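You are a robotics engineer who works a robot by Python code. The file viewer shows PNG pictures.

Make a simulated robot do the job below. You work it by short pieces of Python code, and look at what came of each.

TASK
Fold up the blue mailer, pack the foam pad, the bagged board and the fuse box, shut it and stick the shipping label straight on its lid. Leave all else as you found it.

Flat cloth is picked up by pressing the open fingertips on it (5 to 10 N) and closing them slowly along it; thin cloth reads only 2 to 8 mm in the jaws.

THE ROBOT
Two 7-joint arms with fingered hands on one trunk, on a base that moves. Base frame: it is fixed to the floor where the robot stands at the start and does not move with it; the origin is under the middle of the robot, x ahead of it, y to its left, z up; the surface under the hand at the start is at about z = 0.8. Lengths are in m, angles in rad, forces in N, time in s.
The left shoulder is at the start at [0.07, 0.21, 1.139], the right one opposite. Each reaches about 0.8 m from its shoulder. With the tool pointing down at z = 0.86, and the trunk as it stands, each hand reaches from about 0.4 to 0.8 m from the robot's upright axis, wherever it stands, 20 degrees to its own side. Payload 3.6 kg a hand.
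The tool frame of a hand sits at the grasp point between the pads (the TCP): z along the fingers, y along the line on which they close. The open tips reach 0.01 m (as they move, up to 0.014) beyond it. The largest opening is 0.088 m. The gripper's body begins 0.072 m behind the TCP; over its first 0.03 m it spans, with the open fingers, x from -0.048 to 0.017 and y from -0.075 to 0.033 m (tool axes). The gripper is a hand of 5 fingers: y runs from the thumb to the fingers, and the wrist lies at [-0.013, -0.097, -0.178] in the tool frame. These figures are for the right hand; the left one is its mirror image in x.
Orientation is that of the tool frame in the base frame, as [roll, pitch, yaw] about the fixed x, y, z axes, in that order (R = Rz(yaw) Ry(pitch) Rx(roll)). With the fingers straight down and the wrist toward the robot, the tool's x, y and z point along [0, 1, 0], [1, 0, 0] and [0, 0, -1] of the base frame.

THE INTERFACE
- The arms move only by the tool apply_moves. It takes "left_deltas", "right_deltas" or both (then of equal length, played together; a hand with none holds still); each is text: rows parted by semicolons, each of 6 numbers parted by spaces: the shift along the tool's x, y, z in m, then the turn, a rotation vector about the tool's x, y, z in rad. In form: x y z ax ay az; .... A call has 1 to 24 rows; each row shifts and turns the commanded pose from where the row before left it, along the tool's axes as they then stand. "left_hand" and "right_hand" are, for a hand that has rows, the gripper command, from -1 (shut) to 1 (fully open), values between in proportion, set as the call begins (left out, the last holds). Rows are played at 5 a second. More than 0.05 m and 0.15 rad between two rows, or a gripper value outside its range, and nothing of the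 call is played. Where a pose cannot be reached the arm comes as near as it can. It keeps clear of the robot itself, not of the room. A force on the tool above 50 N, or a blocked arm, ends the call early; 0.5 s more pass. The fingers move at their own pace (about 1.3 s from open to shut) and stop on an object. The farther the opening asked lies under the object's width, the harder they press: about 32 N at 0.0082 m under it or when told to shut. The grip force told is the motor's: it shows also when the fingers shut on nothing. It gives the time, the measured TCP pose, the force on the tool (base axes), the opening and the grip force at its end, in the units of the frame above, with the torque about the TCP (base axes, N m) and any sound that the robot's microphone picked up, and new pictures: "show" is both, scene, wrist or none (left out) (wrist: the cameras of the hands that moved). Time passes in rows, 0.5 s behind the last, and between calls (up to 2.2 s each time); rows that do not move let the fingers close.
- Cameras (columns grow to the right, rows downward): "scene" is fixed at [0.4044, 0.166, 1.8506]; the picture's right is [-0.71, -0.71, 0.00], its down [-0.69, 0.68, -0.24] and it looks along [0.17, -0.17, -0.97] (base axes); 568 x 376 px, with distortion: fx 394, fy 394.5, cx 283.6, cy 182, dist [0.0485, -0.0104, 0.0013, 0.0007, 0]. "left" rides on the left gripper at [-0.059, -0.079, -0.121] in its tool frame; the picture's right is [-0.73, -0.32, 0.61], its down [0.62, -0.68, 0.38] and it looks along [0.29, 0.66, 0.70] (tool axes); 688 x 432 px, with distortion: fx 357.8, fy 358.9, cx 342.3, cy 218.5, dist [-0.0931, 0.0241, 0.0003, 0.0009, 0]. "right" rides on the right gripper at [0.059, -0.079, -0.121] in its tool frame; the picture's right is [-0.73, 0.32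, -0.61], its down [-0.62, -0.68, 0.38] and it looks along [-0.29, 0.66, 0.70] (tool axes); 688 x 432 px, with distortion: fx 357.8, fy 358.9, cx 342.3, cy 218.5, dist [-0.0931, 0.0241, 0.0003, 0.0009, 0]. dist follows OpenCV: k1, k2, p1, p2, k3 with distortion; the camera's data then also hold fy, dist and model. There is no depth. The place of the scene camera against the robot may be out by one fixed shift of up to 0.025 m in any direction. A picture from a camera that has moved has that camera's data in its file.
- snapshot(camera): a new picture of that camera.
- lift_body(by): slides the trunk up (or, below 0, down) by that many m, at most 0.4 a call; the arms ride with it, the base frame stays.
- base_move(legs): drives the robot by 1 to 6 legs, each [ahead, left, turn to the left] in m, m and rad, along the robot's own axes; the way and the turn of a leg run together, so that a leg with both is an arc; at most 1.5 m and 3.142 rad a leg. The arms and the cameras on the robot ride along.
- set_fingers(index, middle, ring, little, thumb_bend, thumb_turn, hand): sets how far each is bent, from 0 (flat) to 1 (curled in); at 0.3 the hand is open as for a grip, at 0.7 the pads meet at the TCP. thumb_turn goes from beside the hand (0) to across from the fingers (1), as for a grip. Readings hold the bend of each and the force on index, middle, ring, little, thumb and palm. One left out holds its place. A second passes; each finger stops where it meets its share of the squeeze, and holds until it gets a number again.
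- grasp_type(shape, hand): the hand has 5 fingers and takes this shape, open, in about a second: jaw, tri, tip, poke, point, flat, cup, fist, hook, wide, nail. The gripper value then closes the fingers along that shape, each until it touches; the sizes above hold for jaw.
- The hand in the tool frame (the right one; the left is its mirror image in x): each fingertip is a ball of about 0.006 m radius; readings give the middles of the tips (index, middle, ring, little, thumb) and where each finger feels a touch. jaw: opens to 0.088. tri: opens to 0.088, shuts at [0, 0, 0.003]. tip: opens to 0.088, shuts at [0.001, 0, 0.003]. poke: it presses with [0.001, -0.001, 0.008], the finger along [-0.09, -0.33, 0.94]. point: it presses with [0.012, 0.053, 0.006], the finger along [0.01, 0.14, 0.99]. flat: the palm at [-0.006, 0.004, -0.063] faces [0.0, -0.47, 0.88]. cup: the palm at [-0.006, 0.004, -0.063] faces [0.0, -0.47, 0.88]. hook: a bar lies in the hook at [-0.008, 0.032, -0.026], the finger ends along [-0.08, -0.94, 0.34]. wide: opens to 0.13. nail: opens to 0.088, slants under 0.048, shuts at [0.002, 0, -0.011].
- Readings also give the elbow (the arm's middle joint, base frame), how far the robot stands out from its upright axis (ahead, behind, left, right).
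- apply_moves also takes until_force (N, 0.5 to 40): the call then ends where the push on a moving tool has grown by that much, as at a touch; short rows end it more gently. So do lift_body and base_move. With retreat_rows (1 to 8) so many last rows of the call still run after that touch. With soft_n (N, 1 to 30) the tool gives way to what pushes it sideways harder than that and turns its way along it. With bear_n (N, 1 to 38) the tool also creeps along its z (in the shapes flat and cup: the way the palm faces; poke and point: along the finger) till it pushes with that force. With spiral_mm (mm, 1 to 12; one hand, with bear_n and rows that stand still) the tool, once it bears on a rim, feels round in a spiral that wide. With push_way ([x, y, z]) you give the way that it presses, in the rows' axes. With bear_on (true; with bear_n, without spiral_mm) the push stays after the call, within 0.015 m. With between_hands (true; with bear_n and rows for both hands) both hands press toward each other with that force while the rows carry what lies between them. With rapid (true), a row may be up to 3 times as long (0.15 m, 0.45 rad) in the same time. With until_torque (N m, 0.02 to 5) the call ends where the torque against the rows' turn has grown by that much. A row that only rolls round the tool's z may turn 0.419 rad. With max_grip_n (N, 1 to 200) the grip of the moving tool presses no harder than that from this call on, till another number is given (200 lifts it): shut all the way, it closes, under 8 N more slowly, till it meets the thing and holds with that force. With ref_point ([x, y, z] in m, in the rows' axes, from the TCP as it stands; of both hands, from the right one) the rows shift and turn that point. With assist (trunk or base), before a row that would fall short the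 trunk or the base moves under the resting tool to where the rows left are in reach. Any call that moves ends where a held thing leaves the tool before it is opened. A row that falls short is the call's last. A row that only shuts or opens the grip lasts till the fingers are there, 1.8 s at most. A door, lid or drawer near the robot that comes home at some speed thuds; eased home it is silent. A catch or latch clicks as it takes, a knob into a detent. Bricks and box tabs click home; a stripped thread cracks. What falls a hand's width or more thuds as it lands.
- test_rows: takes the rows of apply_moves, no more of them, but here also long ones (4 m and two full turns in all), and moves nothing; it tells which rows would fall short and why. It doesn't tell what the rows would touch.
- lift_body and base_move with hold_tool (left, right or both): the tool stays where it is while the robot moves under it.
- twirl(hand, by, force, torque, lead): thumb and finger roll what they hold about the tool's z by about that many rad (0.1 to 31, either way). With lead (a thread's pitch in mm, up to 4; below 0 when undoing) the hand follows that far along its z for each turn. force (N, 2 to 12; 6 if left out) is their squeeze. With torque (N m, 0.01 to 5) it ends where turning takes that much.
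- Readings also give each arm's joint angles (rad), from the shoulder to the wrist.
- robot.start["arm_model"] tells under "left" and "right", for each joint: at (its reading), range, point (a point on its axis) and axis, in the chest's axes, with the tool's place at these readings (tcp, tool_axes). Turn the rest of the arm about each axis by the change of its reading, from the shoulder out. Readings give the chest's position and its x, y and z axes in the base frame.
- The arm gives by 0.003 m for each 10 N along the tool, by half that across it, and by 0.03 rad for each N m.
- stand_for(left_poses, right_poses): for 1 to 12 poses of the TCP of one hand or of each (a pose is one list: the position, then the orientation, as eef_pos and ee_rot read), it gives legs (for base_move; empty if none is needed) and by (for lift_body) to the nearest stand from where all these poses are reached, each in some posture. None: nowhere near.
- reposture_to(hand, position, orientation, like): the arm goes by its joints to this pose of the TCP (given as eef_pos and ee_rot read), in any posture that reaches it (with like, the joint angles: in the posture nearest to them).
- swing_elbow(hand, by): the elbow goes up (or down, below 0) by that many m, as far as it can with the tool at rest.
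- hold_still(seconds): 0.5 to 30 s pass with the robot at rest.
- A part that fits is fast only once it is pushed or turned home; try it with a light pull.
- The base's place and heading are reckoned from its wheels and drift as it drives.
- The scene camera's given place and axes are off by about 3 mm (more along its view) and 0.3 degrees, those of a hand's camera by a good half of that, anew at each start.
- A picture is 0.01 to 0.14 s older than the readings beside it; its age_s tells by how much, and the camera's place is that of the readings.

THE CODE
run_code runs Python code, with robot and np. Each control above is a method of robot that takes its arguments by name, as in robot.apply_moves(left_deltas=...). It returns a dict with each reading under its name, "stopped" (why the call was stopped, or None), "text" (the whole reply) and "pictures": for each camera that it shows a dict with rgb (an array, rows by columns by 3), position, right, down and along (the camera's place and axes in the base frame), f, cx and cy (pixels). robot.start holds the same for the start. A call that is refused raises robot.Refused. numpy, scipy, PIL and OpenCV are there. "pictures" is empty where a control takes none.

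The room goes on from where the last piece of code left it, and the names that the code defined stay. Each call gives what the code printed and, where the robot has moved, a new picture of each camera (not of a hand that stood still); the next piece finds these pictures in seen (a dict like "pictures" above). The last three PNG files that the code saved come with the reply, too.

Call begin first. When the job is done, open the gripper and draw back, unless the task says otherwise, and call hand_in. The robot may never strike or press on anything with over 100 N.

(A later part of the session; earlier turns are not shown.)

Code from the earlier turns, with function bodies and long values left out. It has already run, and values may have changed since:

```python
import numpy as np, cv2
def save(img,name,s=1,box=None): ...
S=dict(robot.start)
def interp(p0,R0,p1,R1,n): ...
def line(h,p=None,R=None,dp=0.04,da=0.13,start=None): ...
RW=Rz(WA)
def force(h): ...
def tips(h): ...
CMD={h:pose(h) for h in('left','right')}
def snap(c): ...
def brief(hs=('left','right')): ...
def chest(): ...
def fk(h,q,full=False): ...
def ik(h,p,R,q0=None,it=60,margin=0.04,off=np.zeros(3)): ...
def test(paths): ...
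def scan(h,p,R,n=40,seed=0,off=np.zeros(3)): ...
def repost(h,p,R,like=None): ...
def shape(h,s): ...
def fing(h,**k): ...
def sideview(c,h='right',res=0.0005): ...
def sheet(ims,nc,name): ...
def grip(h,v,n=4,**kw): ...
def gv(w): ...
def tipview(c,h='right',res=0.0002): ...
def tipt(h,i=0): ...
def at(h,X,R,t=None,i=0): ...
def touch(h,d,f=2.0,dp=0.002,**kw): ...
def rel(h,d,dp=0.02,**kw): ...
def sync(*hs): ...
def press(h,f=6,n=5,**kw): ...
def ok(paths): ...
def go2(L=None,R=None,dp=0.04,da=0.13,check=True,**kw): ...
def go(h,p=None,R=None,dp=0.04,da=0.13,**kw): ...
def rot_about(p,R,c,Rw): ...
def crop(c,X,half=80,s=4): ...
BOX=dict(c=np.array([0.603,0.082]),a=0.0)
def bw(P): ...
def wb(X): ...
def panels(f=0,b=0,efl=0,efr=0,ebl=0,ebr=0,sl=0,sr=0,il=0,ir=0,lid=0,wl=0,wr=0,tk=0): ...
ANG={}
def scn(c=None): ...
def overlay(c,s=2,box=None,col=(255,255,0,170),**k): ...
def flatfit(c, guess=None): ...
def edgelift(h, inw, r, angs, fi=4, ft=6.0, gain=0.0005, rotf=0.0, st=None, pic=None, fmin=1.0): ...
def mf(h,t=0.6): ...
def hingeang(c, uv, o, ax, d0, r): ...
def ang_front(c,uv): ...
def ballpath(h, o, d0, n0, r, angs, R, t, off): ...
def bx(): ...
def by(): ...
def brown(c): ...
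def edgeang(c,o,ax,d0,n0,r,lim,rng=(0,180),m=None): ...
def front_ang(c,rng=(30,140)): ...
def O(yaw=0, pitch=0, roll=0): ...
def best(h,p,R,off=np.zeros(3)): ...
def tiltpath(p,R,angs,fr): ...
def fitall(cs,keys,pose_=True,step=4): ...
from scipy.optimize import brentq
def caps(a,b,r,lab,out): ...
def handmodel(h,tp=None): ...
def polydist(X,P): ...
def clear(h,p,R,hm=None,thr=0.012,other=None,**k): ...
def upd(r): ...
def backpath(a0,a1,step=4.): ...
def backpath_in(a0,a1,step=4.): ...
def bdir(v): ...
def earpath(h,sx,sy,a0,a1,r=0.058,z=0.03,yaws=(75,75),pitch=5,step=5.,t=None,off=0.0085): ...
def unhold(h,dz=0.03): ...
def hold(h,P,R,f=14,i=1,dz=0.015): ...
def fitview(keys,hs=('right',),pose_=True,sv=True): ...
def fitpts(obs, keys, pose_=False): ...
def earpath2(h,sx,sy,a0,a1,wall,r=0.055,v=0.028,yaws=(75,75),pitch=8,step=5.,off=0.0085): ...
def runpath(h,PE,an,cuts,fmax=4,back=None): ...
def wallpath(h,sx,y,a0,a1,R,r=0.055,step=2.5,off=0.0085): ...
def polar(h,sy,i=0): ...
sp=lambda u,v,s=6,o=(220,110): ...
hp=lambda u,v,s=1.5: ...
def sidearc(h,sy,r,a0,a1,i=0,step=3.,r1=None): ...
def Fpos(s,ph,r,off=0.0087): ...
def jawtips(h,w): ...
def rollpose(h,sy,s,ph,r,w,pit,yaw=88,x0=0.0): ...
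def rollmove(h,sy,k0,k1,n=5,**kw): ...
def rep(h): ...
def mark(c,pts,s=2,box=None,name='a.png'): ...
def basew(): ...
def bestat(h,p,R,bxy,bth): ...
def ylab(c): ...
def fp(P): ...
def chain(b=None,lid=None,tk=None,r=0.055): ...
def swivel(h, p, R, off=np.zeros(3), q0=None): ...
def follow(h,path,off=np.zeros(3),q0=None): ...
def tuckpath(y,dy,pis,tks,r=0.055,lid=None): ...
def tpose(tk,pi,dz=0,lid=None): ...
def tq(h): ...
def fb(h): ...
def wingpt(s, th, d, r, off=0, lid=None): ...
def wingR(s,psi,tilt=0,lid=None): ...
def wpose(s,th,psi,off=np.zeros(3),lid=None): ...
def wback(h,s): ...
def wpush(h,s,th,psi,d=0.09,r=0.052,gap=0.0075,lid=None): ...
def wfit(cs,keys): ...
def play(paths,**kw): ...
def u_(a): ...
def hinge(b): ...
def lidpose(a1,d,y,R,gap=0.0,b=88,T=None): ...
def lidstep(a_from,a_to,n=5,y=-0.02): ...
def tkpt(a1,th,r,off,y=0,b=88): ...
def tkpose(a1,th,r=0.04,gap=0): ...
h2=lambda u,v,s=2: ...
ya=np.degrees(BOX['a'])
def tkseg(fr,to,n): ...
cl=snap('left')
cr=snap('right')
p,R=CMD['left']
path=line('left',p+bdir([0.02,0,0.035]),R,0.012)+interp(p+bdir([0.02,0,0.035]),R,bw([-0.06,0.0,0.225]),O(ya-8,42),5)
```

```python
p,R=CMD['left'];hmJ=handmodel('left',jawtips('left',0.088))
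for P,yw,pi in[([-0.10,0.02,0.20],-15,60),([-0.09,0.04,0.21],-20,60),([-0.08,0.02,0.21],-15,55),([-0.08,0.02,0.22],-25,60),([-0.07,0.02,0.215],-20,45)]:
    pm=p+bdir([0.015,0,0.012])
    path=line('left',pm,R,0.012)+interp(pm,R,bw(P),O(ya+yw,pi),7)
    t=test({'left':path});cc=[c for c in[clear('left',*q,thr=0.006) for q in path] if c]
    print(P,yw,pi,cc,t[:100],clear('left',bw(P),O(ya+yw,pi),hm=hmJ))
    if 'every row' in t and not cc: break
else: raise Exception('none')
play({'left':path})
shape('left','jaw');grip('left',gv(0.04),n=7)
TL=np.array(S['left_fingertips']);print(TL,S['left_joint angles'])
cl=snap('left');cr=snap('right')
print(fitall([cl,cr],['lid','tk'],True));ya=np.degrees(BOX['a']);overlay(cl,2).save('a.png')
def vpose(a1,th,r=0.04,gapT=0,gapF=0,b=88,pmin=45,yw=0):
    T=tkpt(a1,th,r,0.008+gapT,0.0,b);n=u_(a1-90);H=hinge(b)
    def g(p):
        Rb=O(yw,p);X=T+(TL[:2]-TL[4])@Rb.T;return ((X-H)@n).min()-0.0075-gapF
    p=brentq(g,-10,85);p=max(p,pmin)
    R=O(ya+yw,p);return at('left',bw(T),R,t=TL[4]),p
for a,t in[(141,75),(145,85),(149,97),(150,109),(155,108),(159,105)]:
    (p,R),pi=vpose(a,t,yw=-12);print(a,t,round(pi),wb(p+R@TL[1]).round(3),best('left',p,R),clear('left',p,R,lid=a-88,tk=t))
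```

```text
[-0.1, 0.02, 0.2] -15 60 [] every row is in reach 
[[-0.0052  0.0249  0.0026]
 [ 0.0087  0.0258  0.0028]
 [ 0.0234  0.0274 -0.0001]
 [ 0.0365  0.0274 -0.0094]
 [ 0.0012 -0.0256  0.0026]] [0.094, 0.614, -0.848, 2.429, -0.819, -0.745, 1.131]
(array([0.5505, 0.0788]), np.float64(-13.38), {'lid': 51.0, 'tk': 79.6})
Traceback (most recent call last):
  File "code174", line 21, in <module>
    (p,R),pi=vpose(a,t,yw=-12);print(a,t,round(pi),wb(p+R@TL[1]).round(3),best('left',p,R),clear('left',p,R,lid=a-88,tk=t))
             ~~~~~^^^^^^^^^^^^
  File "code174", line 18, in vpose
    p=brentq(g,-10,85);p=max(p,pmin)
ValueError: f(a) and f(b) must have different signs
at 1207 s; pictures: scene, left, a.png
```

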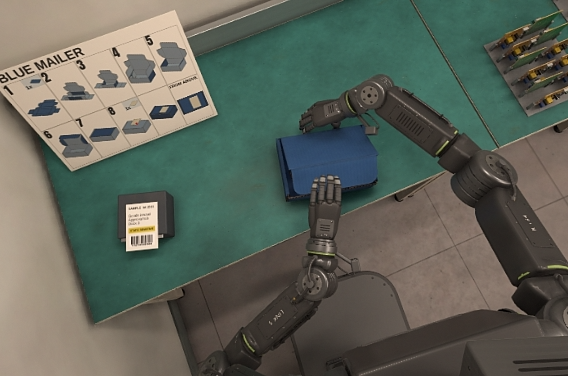

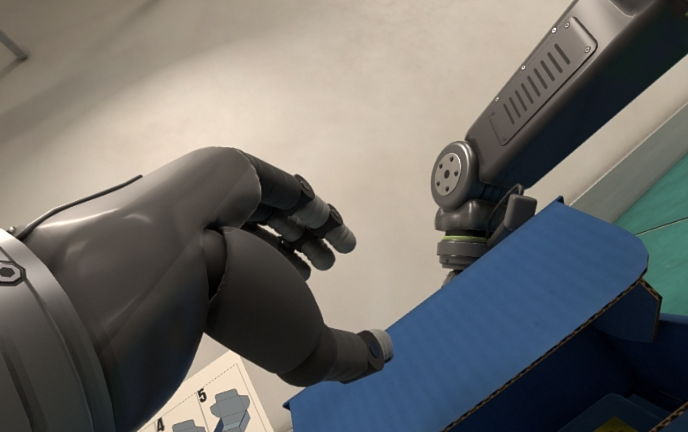

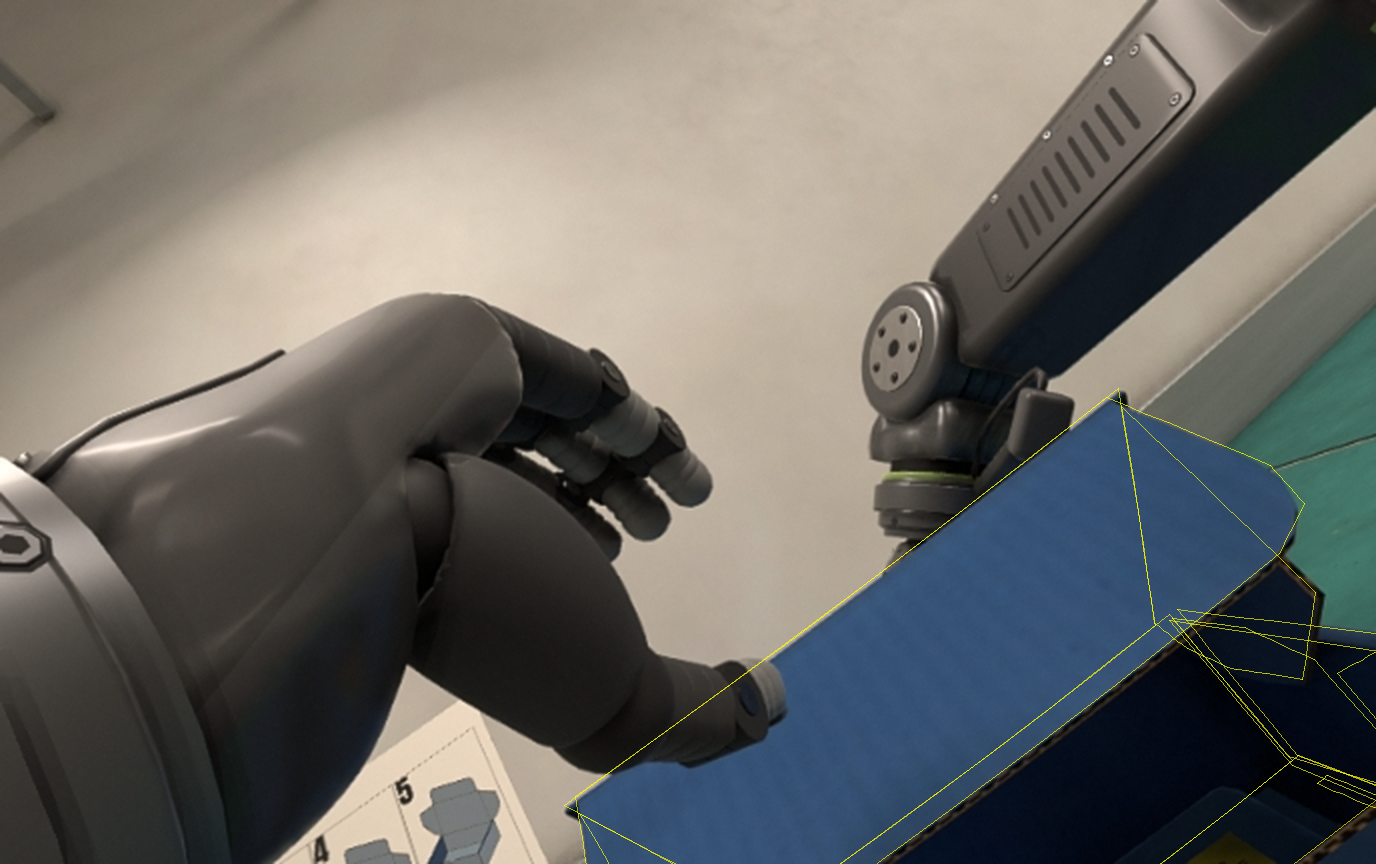

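```python
def vpose(a1,th,pi=45,yw=-10,gapT=0,gapF=0,b=87):
    Rb=O(yw,pi);n=u_(a1-90);m=u_(a1+th-90);H=hinge(b);C=H+0.15*u_(a1)
    dF=((TL[:2]-TL[4])@Rb.T@n).min()
    A_=np.array([[n[0],n[2]],[m[0],m[2]]]);rhs=np.array([C@n+0.0075+gapF-dF,C@m+0.008+gapT])
    x,z=np.linalg.solve(A_,rhs);T=np.array([x,0,z])
    return at('left',bw(T),O(ya+yw,pi),t=TL[4]),(T-C)@u_(a1+th),(T+Rb@(TL[1]-TL[4])-H)@u_(a1)
KEY=[(139,79),(143,86),(147,97),(149,109),(154,108),(159,105)]
for a,t in KEY:
    (p,R),r_,d_=vpose(a,t);print(a,t,round(r_,3),round(d_,3),wb(p+R@TL[4]).round(3),best('left',p,R),clear('left',p,R,lid=a-88,tk=t))
st=vpose(139,79,gapT=0.012,gapF=0.006)[0]
pre=line('left',*st,0.015)
print([c for c in[clear('left',*q) for q in pre] if c],test({'left':pre+[vpose(*k)[0] for k in KEY]}))
print(fb('right'),S['right_finger forces'])
```

```text
139 79 0.044 0.162 [-0.072  0.     0.152] m 0.22 [ 0.2   0.33 -0.82  2.29 -0.49 -1.02  0.75] tuck/thumb2 -1, lid/middle2 8
143 86 0.042 0.153 [-0.073 -0.     0.139] m 0.25 [ 0.28  0.42 -0.93  2.27 -0.55 -1.05  0.92] tuck/thumb2 -1, lid/index2 2
147 97 0.04 0.142 [-0.07  -0.     0.124] m 0.29 [ 0.26  0.42 -0.93  2.23 -0.58 -1.    0.95] tuck/thumb2 -1, lid/index2 1
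149 109 0.04 0.131 [-0.064 -0.     0.114] m 0.33 [ 0.26  0.42 -0.93  2.19 -0.59 -0.97  0.98] tuck/thumb2 -1, lid/index2 1
154 108 0.039 0.128 [-0.067  0.     0.103] m 0.34 [ 0.23  0.42 -0.93  2.17 -0.63 -0.94  1.  ] tuck/thumb2 -2, lid/index2 1
159 105 0.037 0.126 [-0.071 -0.     0.092] m 0.36 [ 0.11  0.36 -0.83  2.15 -0.65 -0.85  0.91] tuck/thumb2 -2, lid/index2 1, front/thumb2 11
['tuck/thumb2 11'] every row is in reach
[ 0.8 -0.2 -0.9] [0.2, 0.2, 0.0, 0.1, 0.1, 0.0]
at 1207 s; pictures: scene
```

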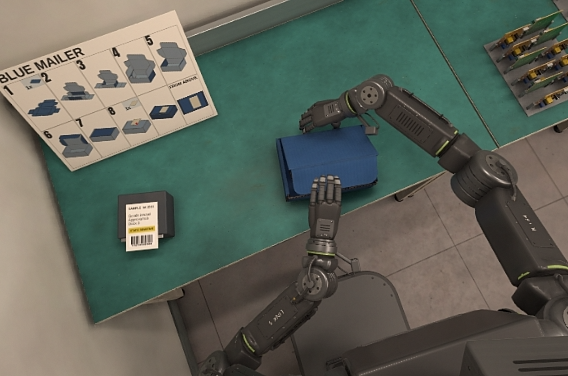

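```python
play({'left':pre})
def vseg(fr,to,n): return [vpose(*[a+(b-a)*k/n for a,b in zip(fr,to)])[0] for k in range(1,n+1)]
play({'left':line('left',*vpose(139,79)[0],0.004)});cur=(139,79)
for to in[(143,86),(147,97),(149.5,108)]:
    pp=vseg(cur,to,5);ok({'left':pp});play({'left':pp});cur=to
    print(to,'L',fb('left'),S['left_finger forces'],wb(tips('left')[4]).round(4),'R',fb('right'))
    if np.linalg.norm(force('left'))>12: break
cl=snap('left');cs=scn();overlay(cl,2,lid=61.5,tk=106).save('a.png');save(cs['rgb'],'c.png',5,(245,90,410,230))
```

```text
(143, 86) L [-0.2 -0.9 -0.1] [0.0, 0.0, 0.0, 0.0, 1.4, 0.1] [-0.0731 -0.0016  0.1363] R [ 0.8 -0.1 -0.3]
(147, 97) L [-1.8 -1.8  1.7] [0.0, 0.0, 0.0, 0.0, 2.3, 0.1] [-0.0712 -0.0021  0.1199] R [ 0.4  0.1 -0.1]
(149.5, 108) L [-1.4 -1.3  1.9] [0.1, 0.0, 0.0, 0.0, 3.1, 0.1] [-0.0673 -0.0005  0.1144] R [ 1.6 -0.9 -0.9]
at 1215 s; pictures: scene, left, a.png, c.png
```

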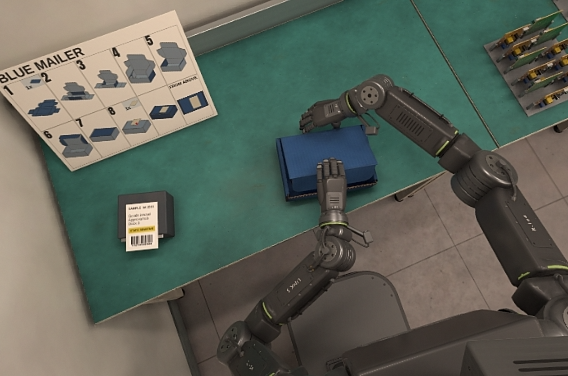

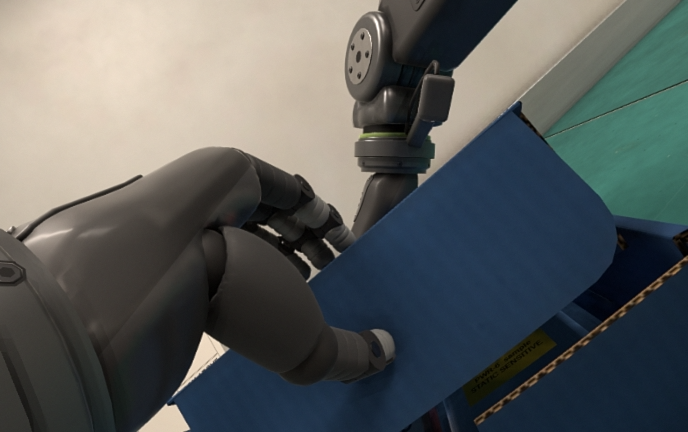

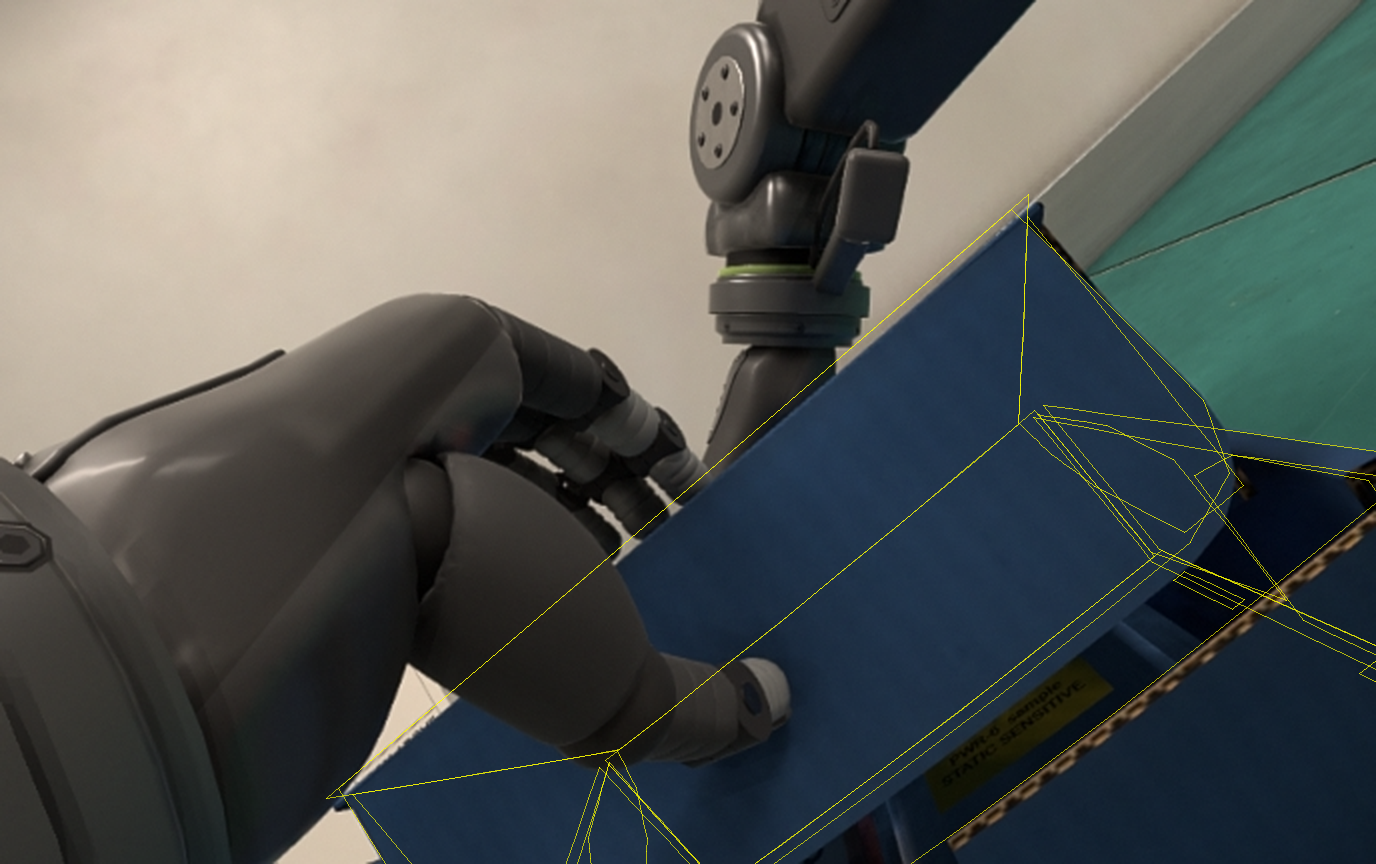

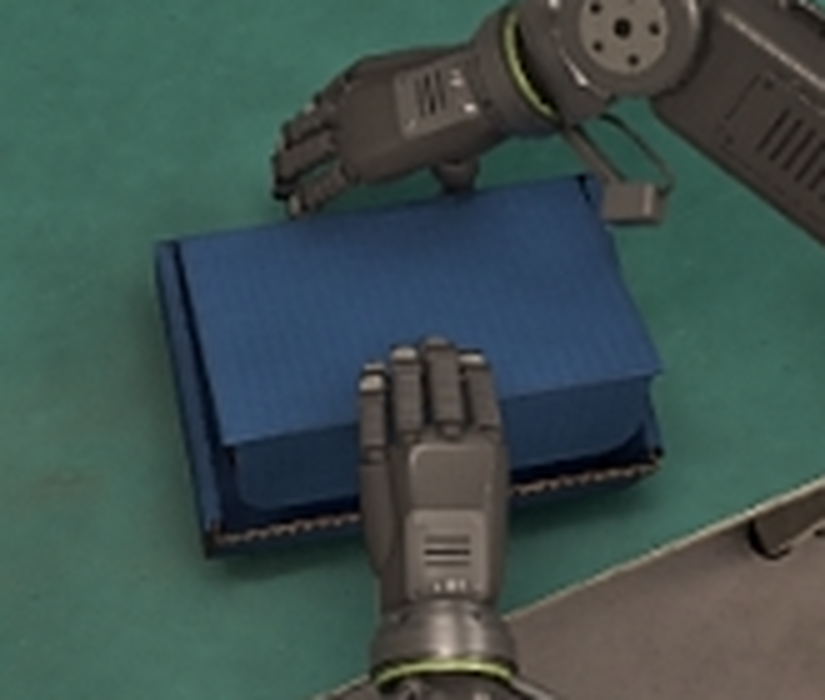

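```python
for to in[(155,107),(160,104)]:
    pp=vseg(cur,to,5);ok({'left':pp});play({'left':pp});cur=to
    print(to,'L',fb('left'),S['left_finger forces'],wb(tips('left')[4]).round(4),'R',fb('right'))
    if np.linalg.norm(force('left'))>9: raise Exception('force')
cl=snap('left');save(cl['rgb'],'a.png',1.5)
def fpose(a1,d,pi,yw=-10,b=87,dz=0):
    R=O(ya+yw,pi);return at('left',bw(hinge(b)+d*u_(a1)+0.0075*u_(a1-90)+[0,0.0,dz]),R,t=TL[1])
y0=wb(CMD['left'][0]+CMD['left'][1]@TL[1])[1];print(y0)
fp2=lambda *a,**k:(fpose(*a,**k)[0]+bdir([0,y0,0]),fpose(*a,**k)[1])
pp=[fp2(a,d,pi) for a,d,pi in zip(np.linspace(161,164,8),np.linspace(0.126,0.133,8),np.linspace(44,28,8))]
pp2=[fp2(a,0.133,28) for a in np.linspace(165,180,8)]
print(test({'left':pp+pp2}),[clear('left',*q,lid=a-88,tk=95) for q,a in zip(pp2[::2],np.linspace(165,180,8)[::2])])
ok({'left':pp});play({'left':pp});print(fb('left'),S['left_finger forces'])
cl=snap('left');cs=scn();save(cl['rgb'],'b.png',1.5);save(cs['rgb'],'c.png',5,(245,90,410,230))
```

```text
(155, 107) L [-2.  -0.1  1.1] [0.0, 0.0, 0.0, 0.1, 2.2, 0.0] [-0.0709  0.0001  0.1018] R [1.2 0.7 0.8]
(160, 104) L [-1.4 -0.   1.1] [0.1, 0.0, 0.0, 0.0, 2.2, 0.0] [-0.0754 -0.0007  0.0899] R [ 0.4 -0.4 -0.1]
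0.001050207462792539
every row is in reach ['lid/index2 -0, tuck/index2 10', 'lid/index2 -0, tuck/index2 10, front/thumb2 10', 'lid/index2 -0, tuck/index2 10, front/thumb2 11', 'lid/index2 -0, tuck/index2 10']
[0.8 0.9 1.8] [1.2, 0.9, 0.0, 0.0, 0.0, 0.0]
at 1220 s; pictures: scene, left, a.png, b.png, c.png
```

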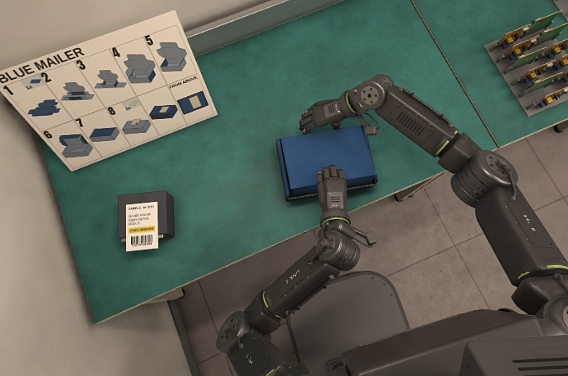

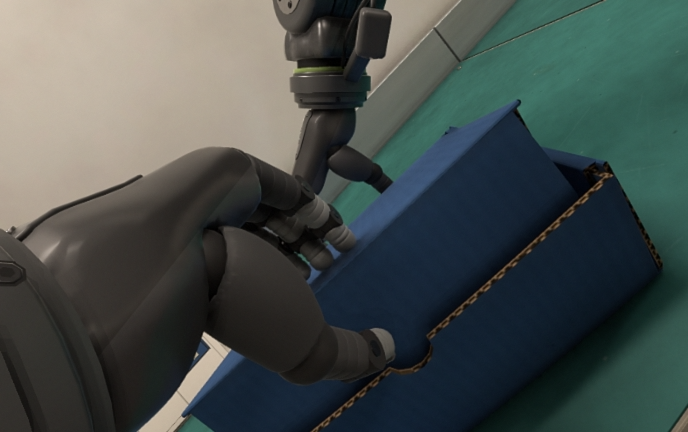

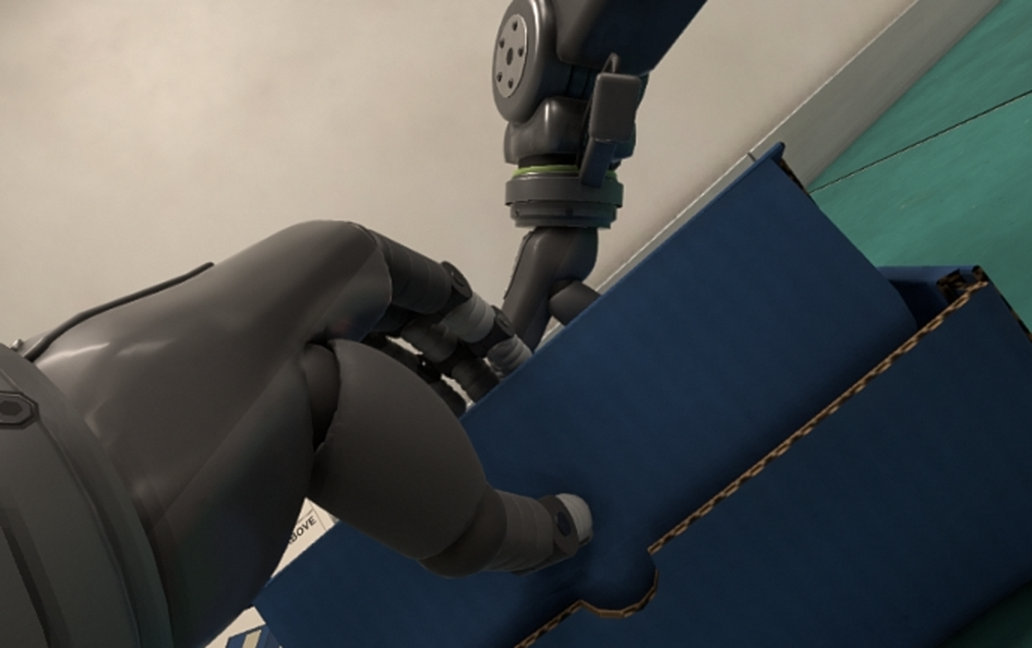

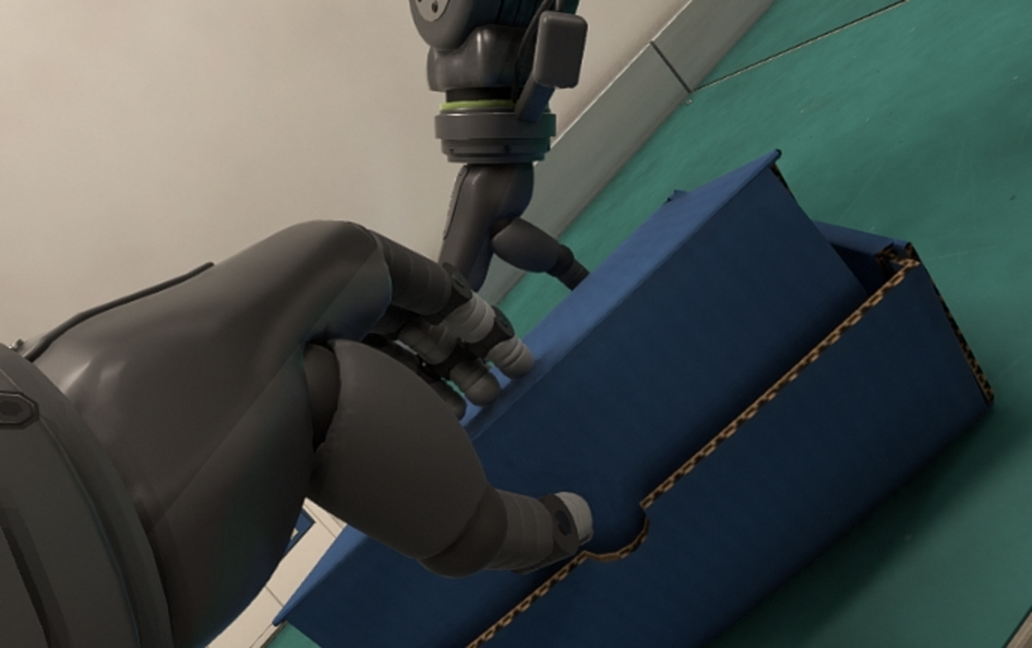

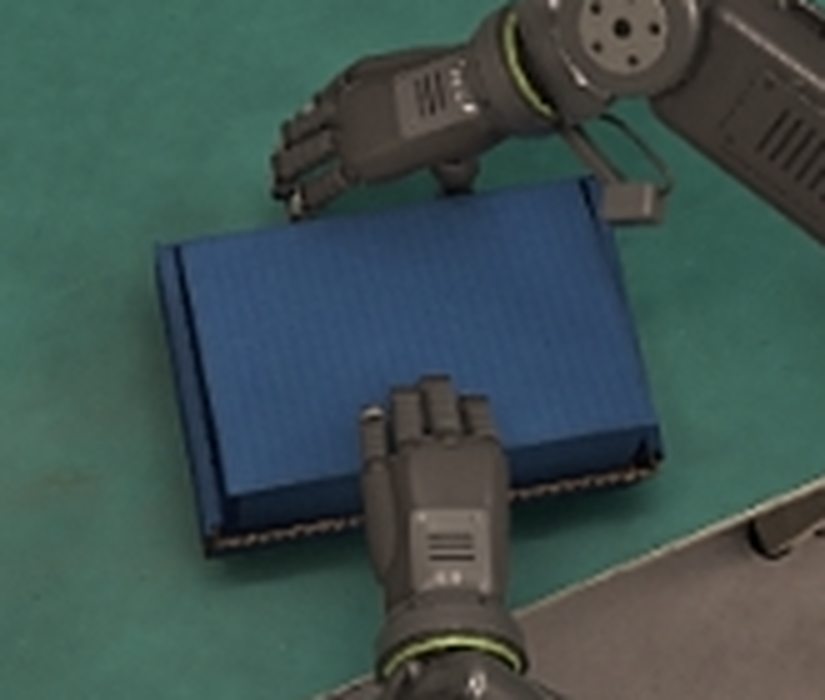

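```python
for a in(167,170,173,176,178,180,181.5):
    p,R=fp2(a,0.132,28);play({'left':line('left',p,R,0.003)})
    print(a,fb('left'),S['left_finger forces'],wb(tips('left')[1]).round(4),fb('right'))
    if force('left')[2]>7: break
cl=snap('left');cs=scn();cr=snap('right');save(cl['rgb'],'a.png',2);save(cr['rgb'],'b.png',1.5);save(cs['rgb'],'c.png',5,(245,90,410,230))
```

```text
167 [0.4 0.3 2. ] [0.9, 0.9, 0.0, 0.0, 0.0, 0.0] [-0.0466  0.0023  0.112 ] [0.1 0.9 0.2]
170 [-0.7 -0.4  1.9] [0.4, 1.3, 0.0, 0.0, 0.1, 0.1] [-0.0474  0.0024  0.1059] [-0.5  0.   0.6]
173 [ 0.7 -1.   1.9] [0.3, 1.0, 0.0, 0.0, 0.0, 0.0] [-0.0477  0.004   0.0952] [-0.1  0.3 -0.2]
176 [-0.5  0.2  1.3] [0.1, 1.5, 0.0, 0.1, 0.0, 0.0] [-0.0494  0.0014  0.0906] [-0.2 -0.1  0.1]
178 [ 1.5 -1.1  1.7] [0.1, 1.0, 0.0, 0.0, 0.0, 0.0] [-0.0495  0.0017  0.0851] [1.2 0.9 0.6]
180 [-0.7  0.1  1.4] [0.0, 1.3, 0.0, 0.1, 0.1, 0.0] [-0.0507  0.003   0.0811] [-0.5  0.7  0.2]
181.5 [-0.6  0.8  0.8] [0.1, 1.1, 0.0, 0.0, 0.1, 0.1] [-0.0503  0.0026  0.0784] [ 0.4  0.3 -0.3]
at 1227 s; pictures: scene, left, a.png, b.png, c.png
```

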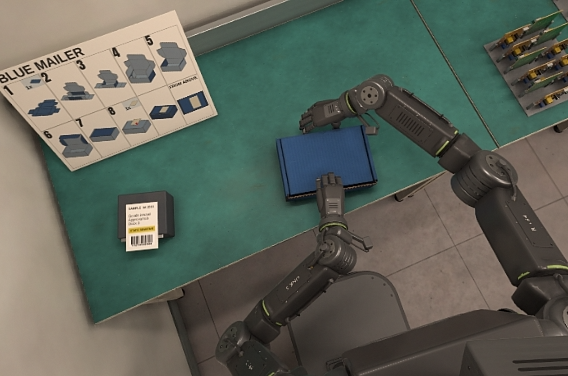

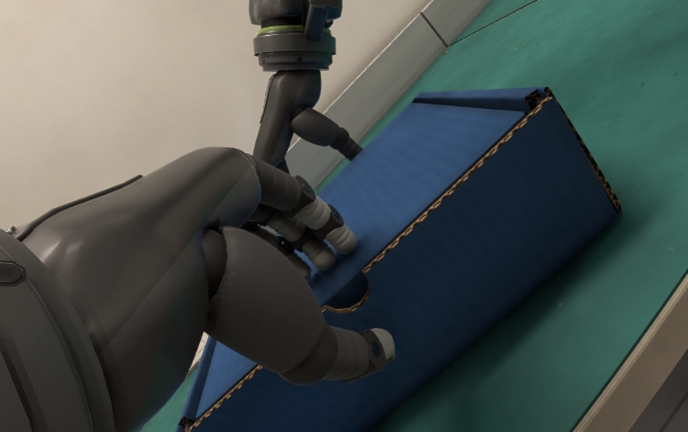

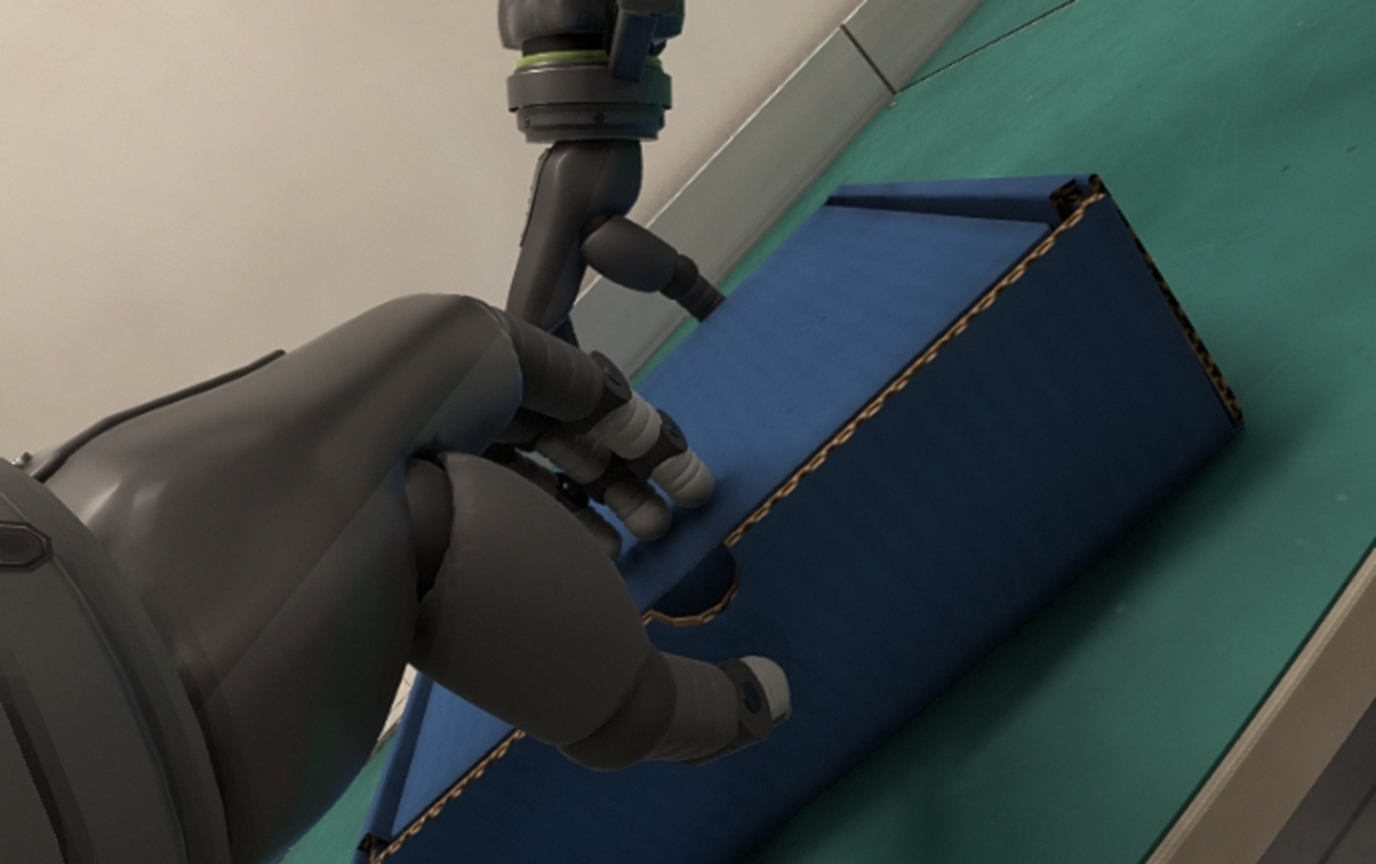

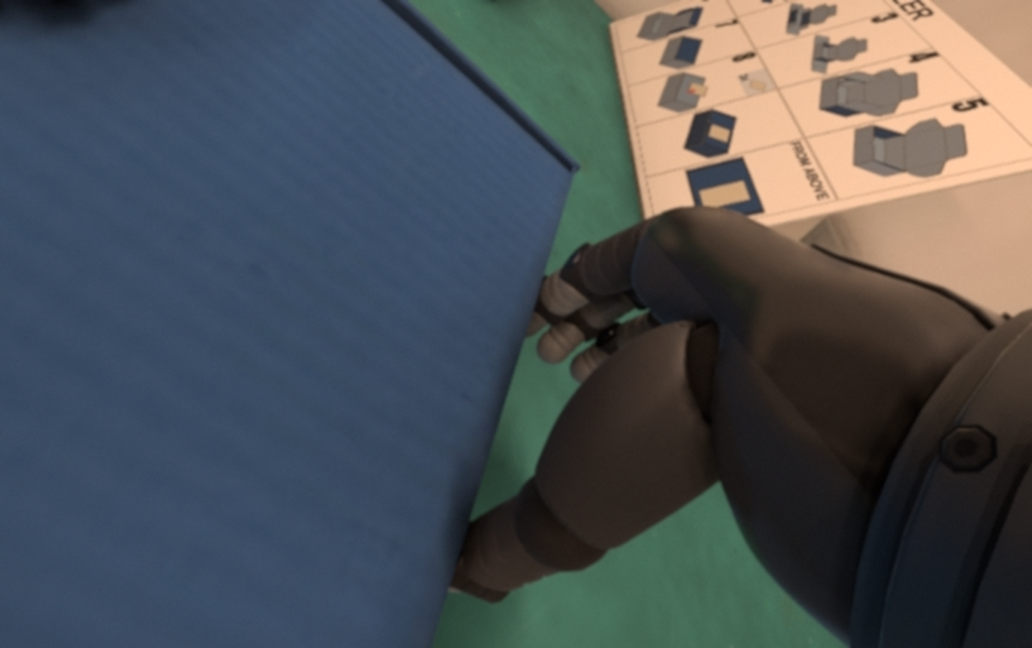

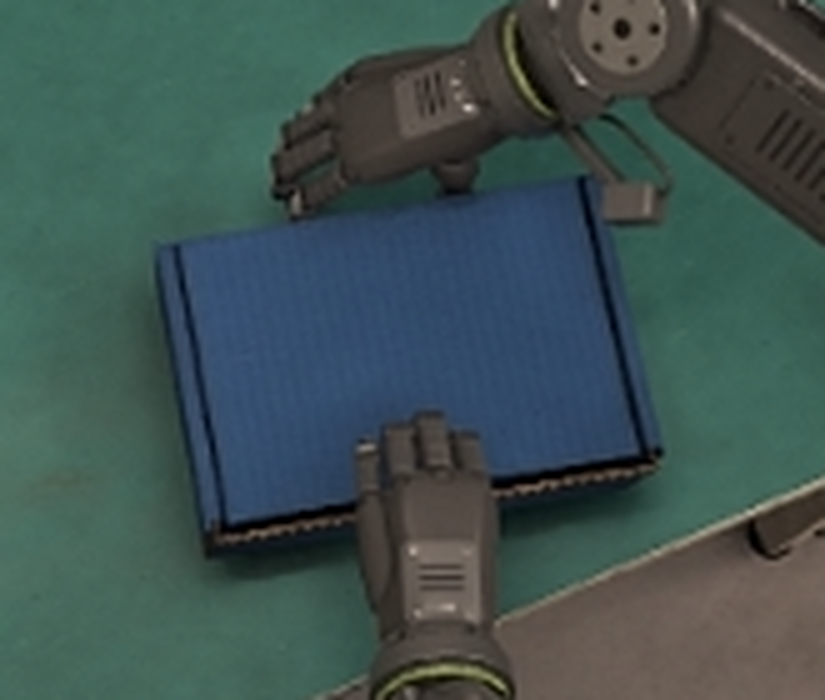

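```python
p0,R=CMD['left']
for k in range(1,8):
    play({'left':[(p0+[0,0,-0.002*k],R)]*2})
    print(k,fb('left'),S['left_finger forces'],wb(tips('left')[1]).round(4))
    if sum(S['left_finger forces'][:4])>6: break
upd(robot.hold_still(seconds=3))
cl=snap('left');save(cl['rgb'],'a.png',1.5)
p1=CMD['left'][0]
for k in range(1,13):
    play({'left':[(p1+[0,0,0.003*k],R)]*2})
    f=S['left_finger forces'];print(k,f,wb(tips('left')[1]).round(4))
    if sum(f[:4])<0.25 and k>3: break
cl=snap('left');save(cl['rgb'],'b.png',1.5)
```

```text
1 [-1.  -0.1  2.6] [0.0, 2.2, 0.1, 0.1, 0.0, 0.0] [-0.0501  0.0036  0.0769]
2 [-2.5  1.4  5.5] [0.4, 5.2, 0.1, 0.1, 0.0, 0.0] [-0.0495  0.003   0.0758]
3 [-2.3  2.3  7.4] [0.2, 7.2, 0.0, 0.0, 0.0, 0.1] [-0.0498  0.0027  0.0758]
1 [0.1, 5.9, 0.1, 0.0, 0.0, 0.1] [-0.0515  0.003   0.077 ]
2 [0.0, 1.4, 0.1, 0.1, 0.0, 0.0] [-0.0495  0.004   0.0775]
3 [0.0, 0.0, 0.0, 0.0, 0.0, 0.0] [-0.0504  0.0014  0.0798]
4 [0.1, 0.0, 0.0, 0.0, 0.0, 0.0] [-0.0494  0.0034  0.0826]
at 1235 s; pictures: scene, left, a.png, b.png
```

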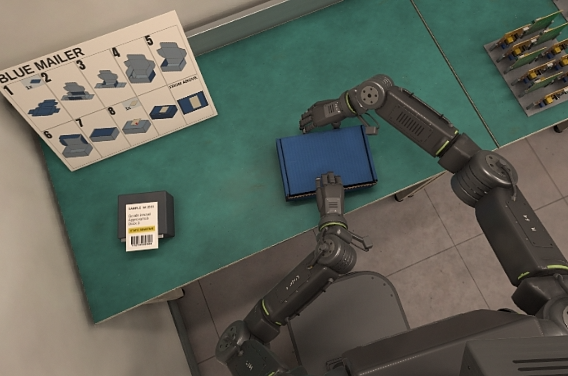

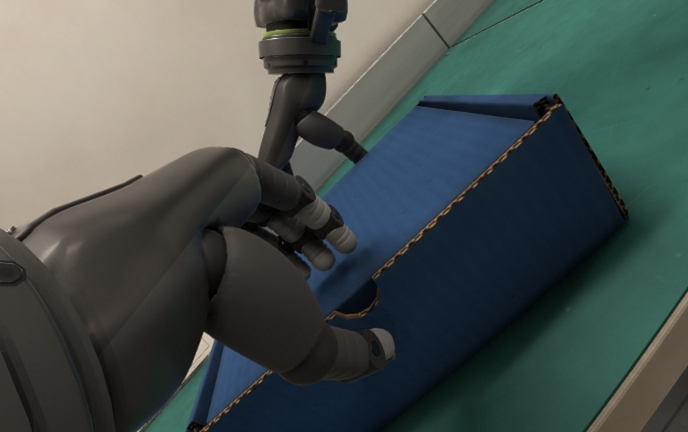

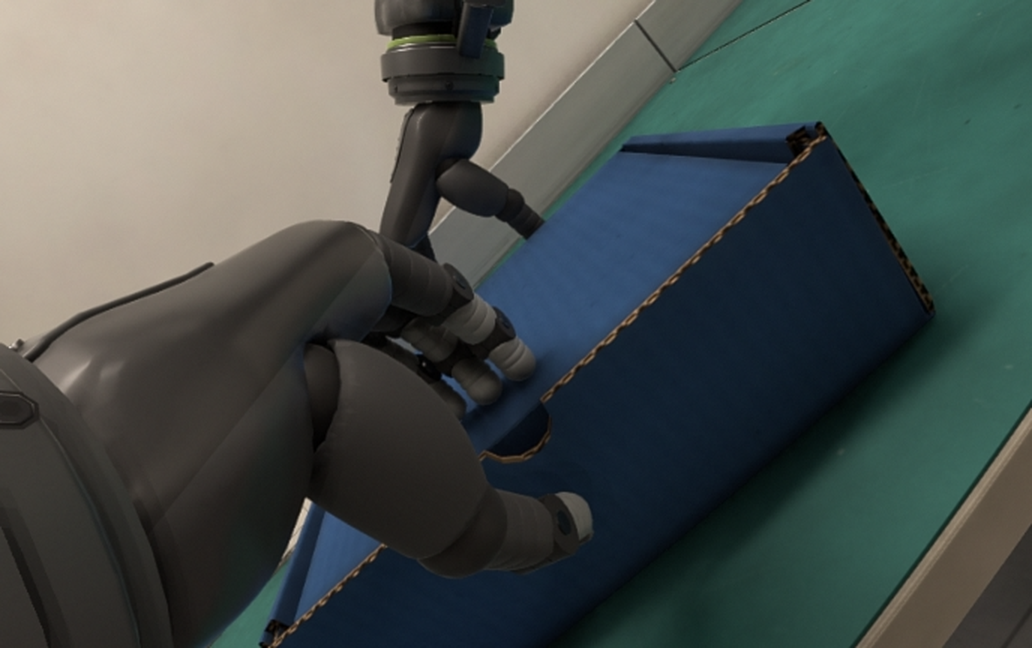

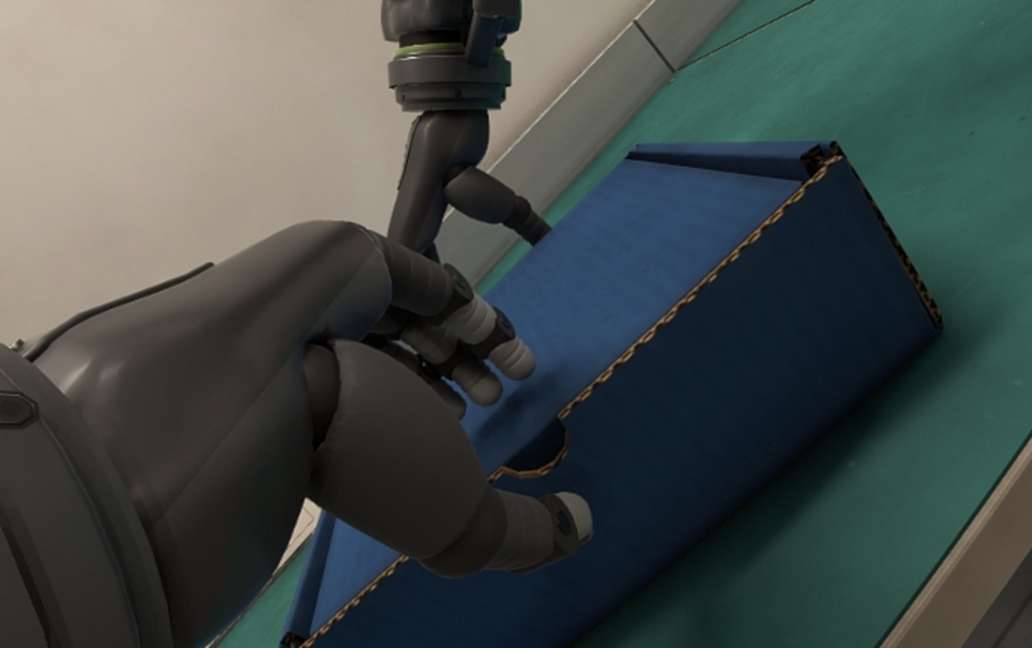

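```python
p,R=CMD['left']
path=line('left',p+bdir([-0.005,0.01,0.05]),O(ya-15,35),0.015);ok({'left':path});play({'left':path})
p,R=CMD['right']
path=line('right',p+bdir([0.008,0,0.01]),R,0.01)+interp(p+bdir([0.008,0,0.01]),R,p+bdir([0.008,0,0.07]),R,3);ok({'right':path});play({'right':path})
go('right',bw([0.0,-0.17,0.19]),O(ya+70,0),dp=0.03)
go('left',bw([-0.02,0.14,0.19]),O(ya-35,30),dp=0.03)
print(S['left_joint angles'],RW.T@np.array(S['left_elbow']))
ANG.update(lid=94.5,b=88,tk=85,wl=95,wr=95)
cl=snap('left');cr=snap('right');cs=scn()
print(fitall([cl,cr],[],True));ya=np.degrees(BOX['a'])
save(cl['rgb'],'a.png',2);overlay(cr,1.5).save('b.png');save(cs['rgb'],'c.png',4,(90,90,410,270))
```

```text
[0.803, 1.107, -0.955, 2.117, 0.932, -0.517, 0.346] [0.2775 0.589  1.0863]
(array([0.5523, 0.0786]), np.float64(-13.76), {})
at 1242 s; pictures: scene, right, left, a.png, b.png, c.png
```

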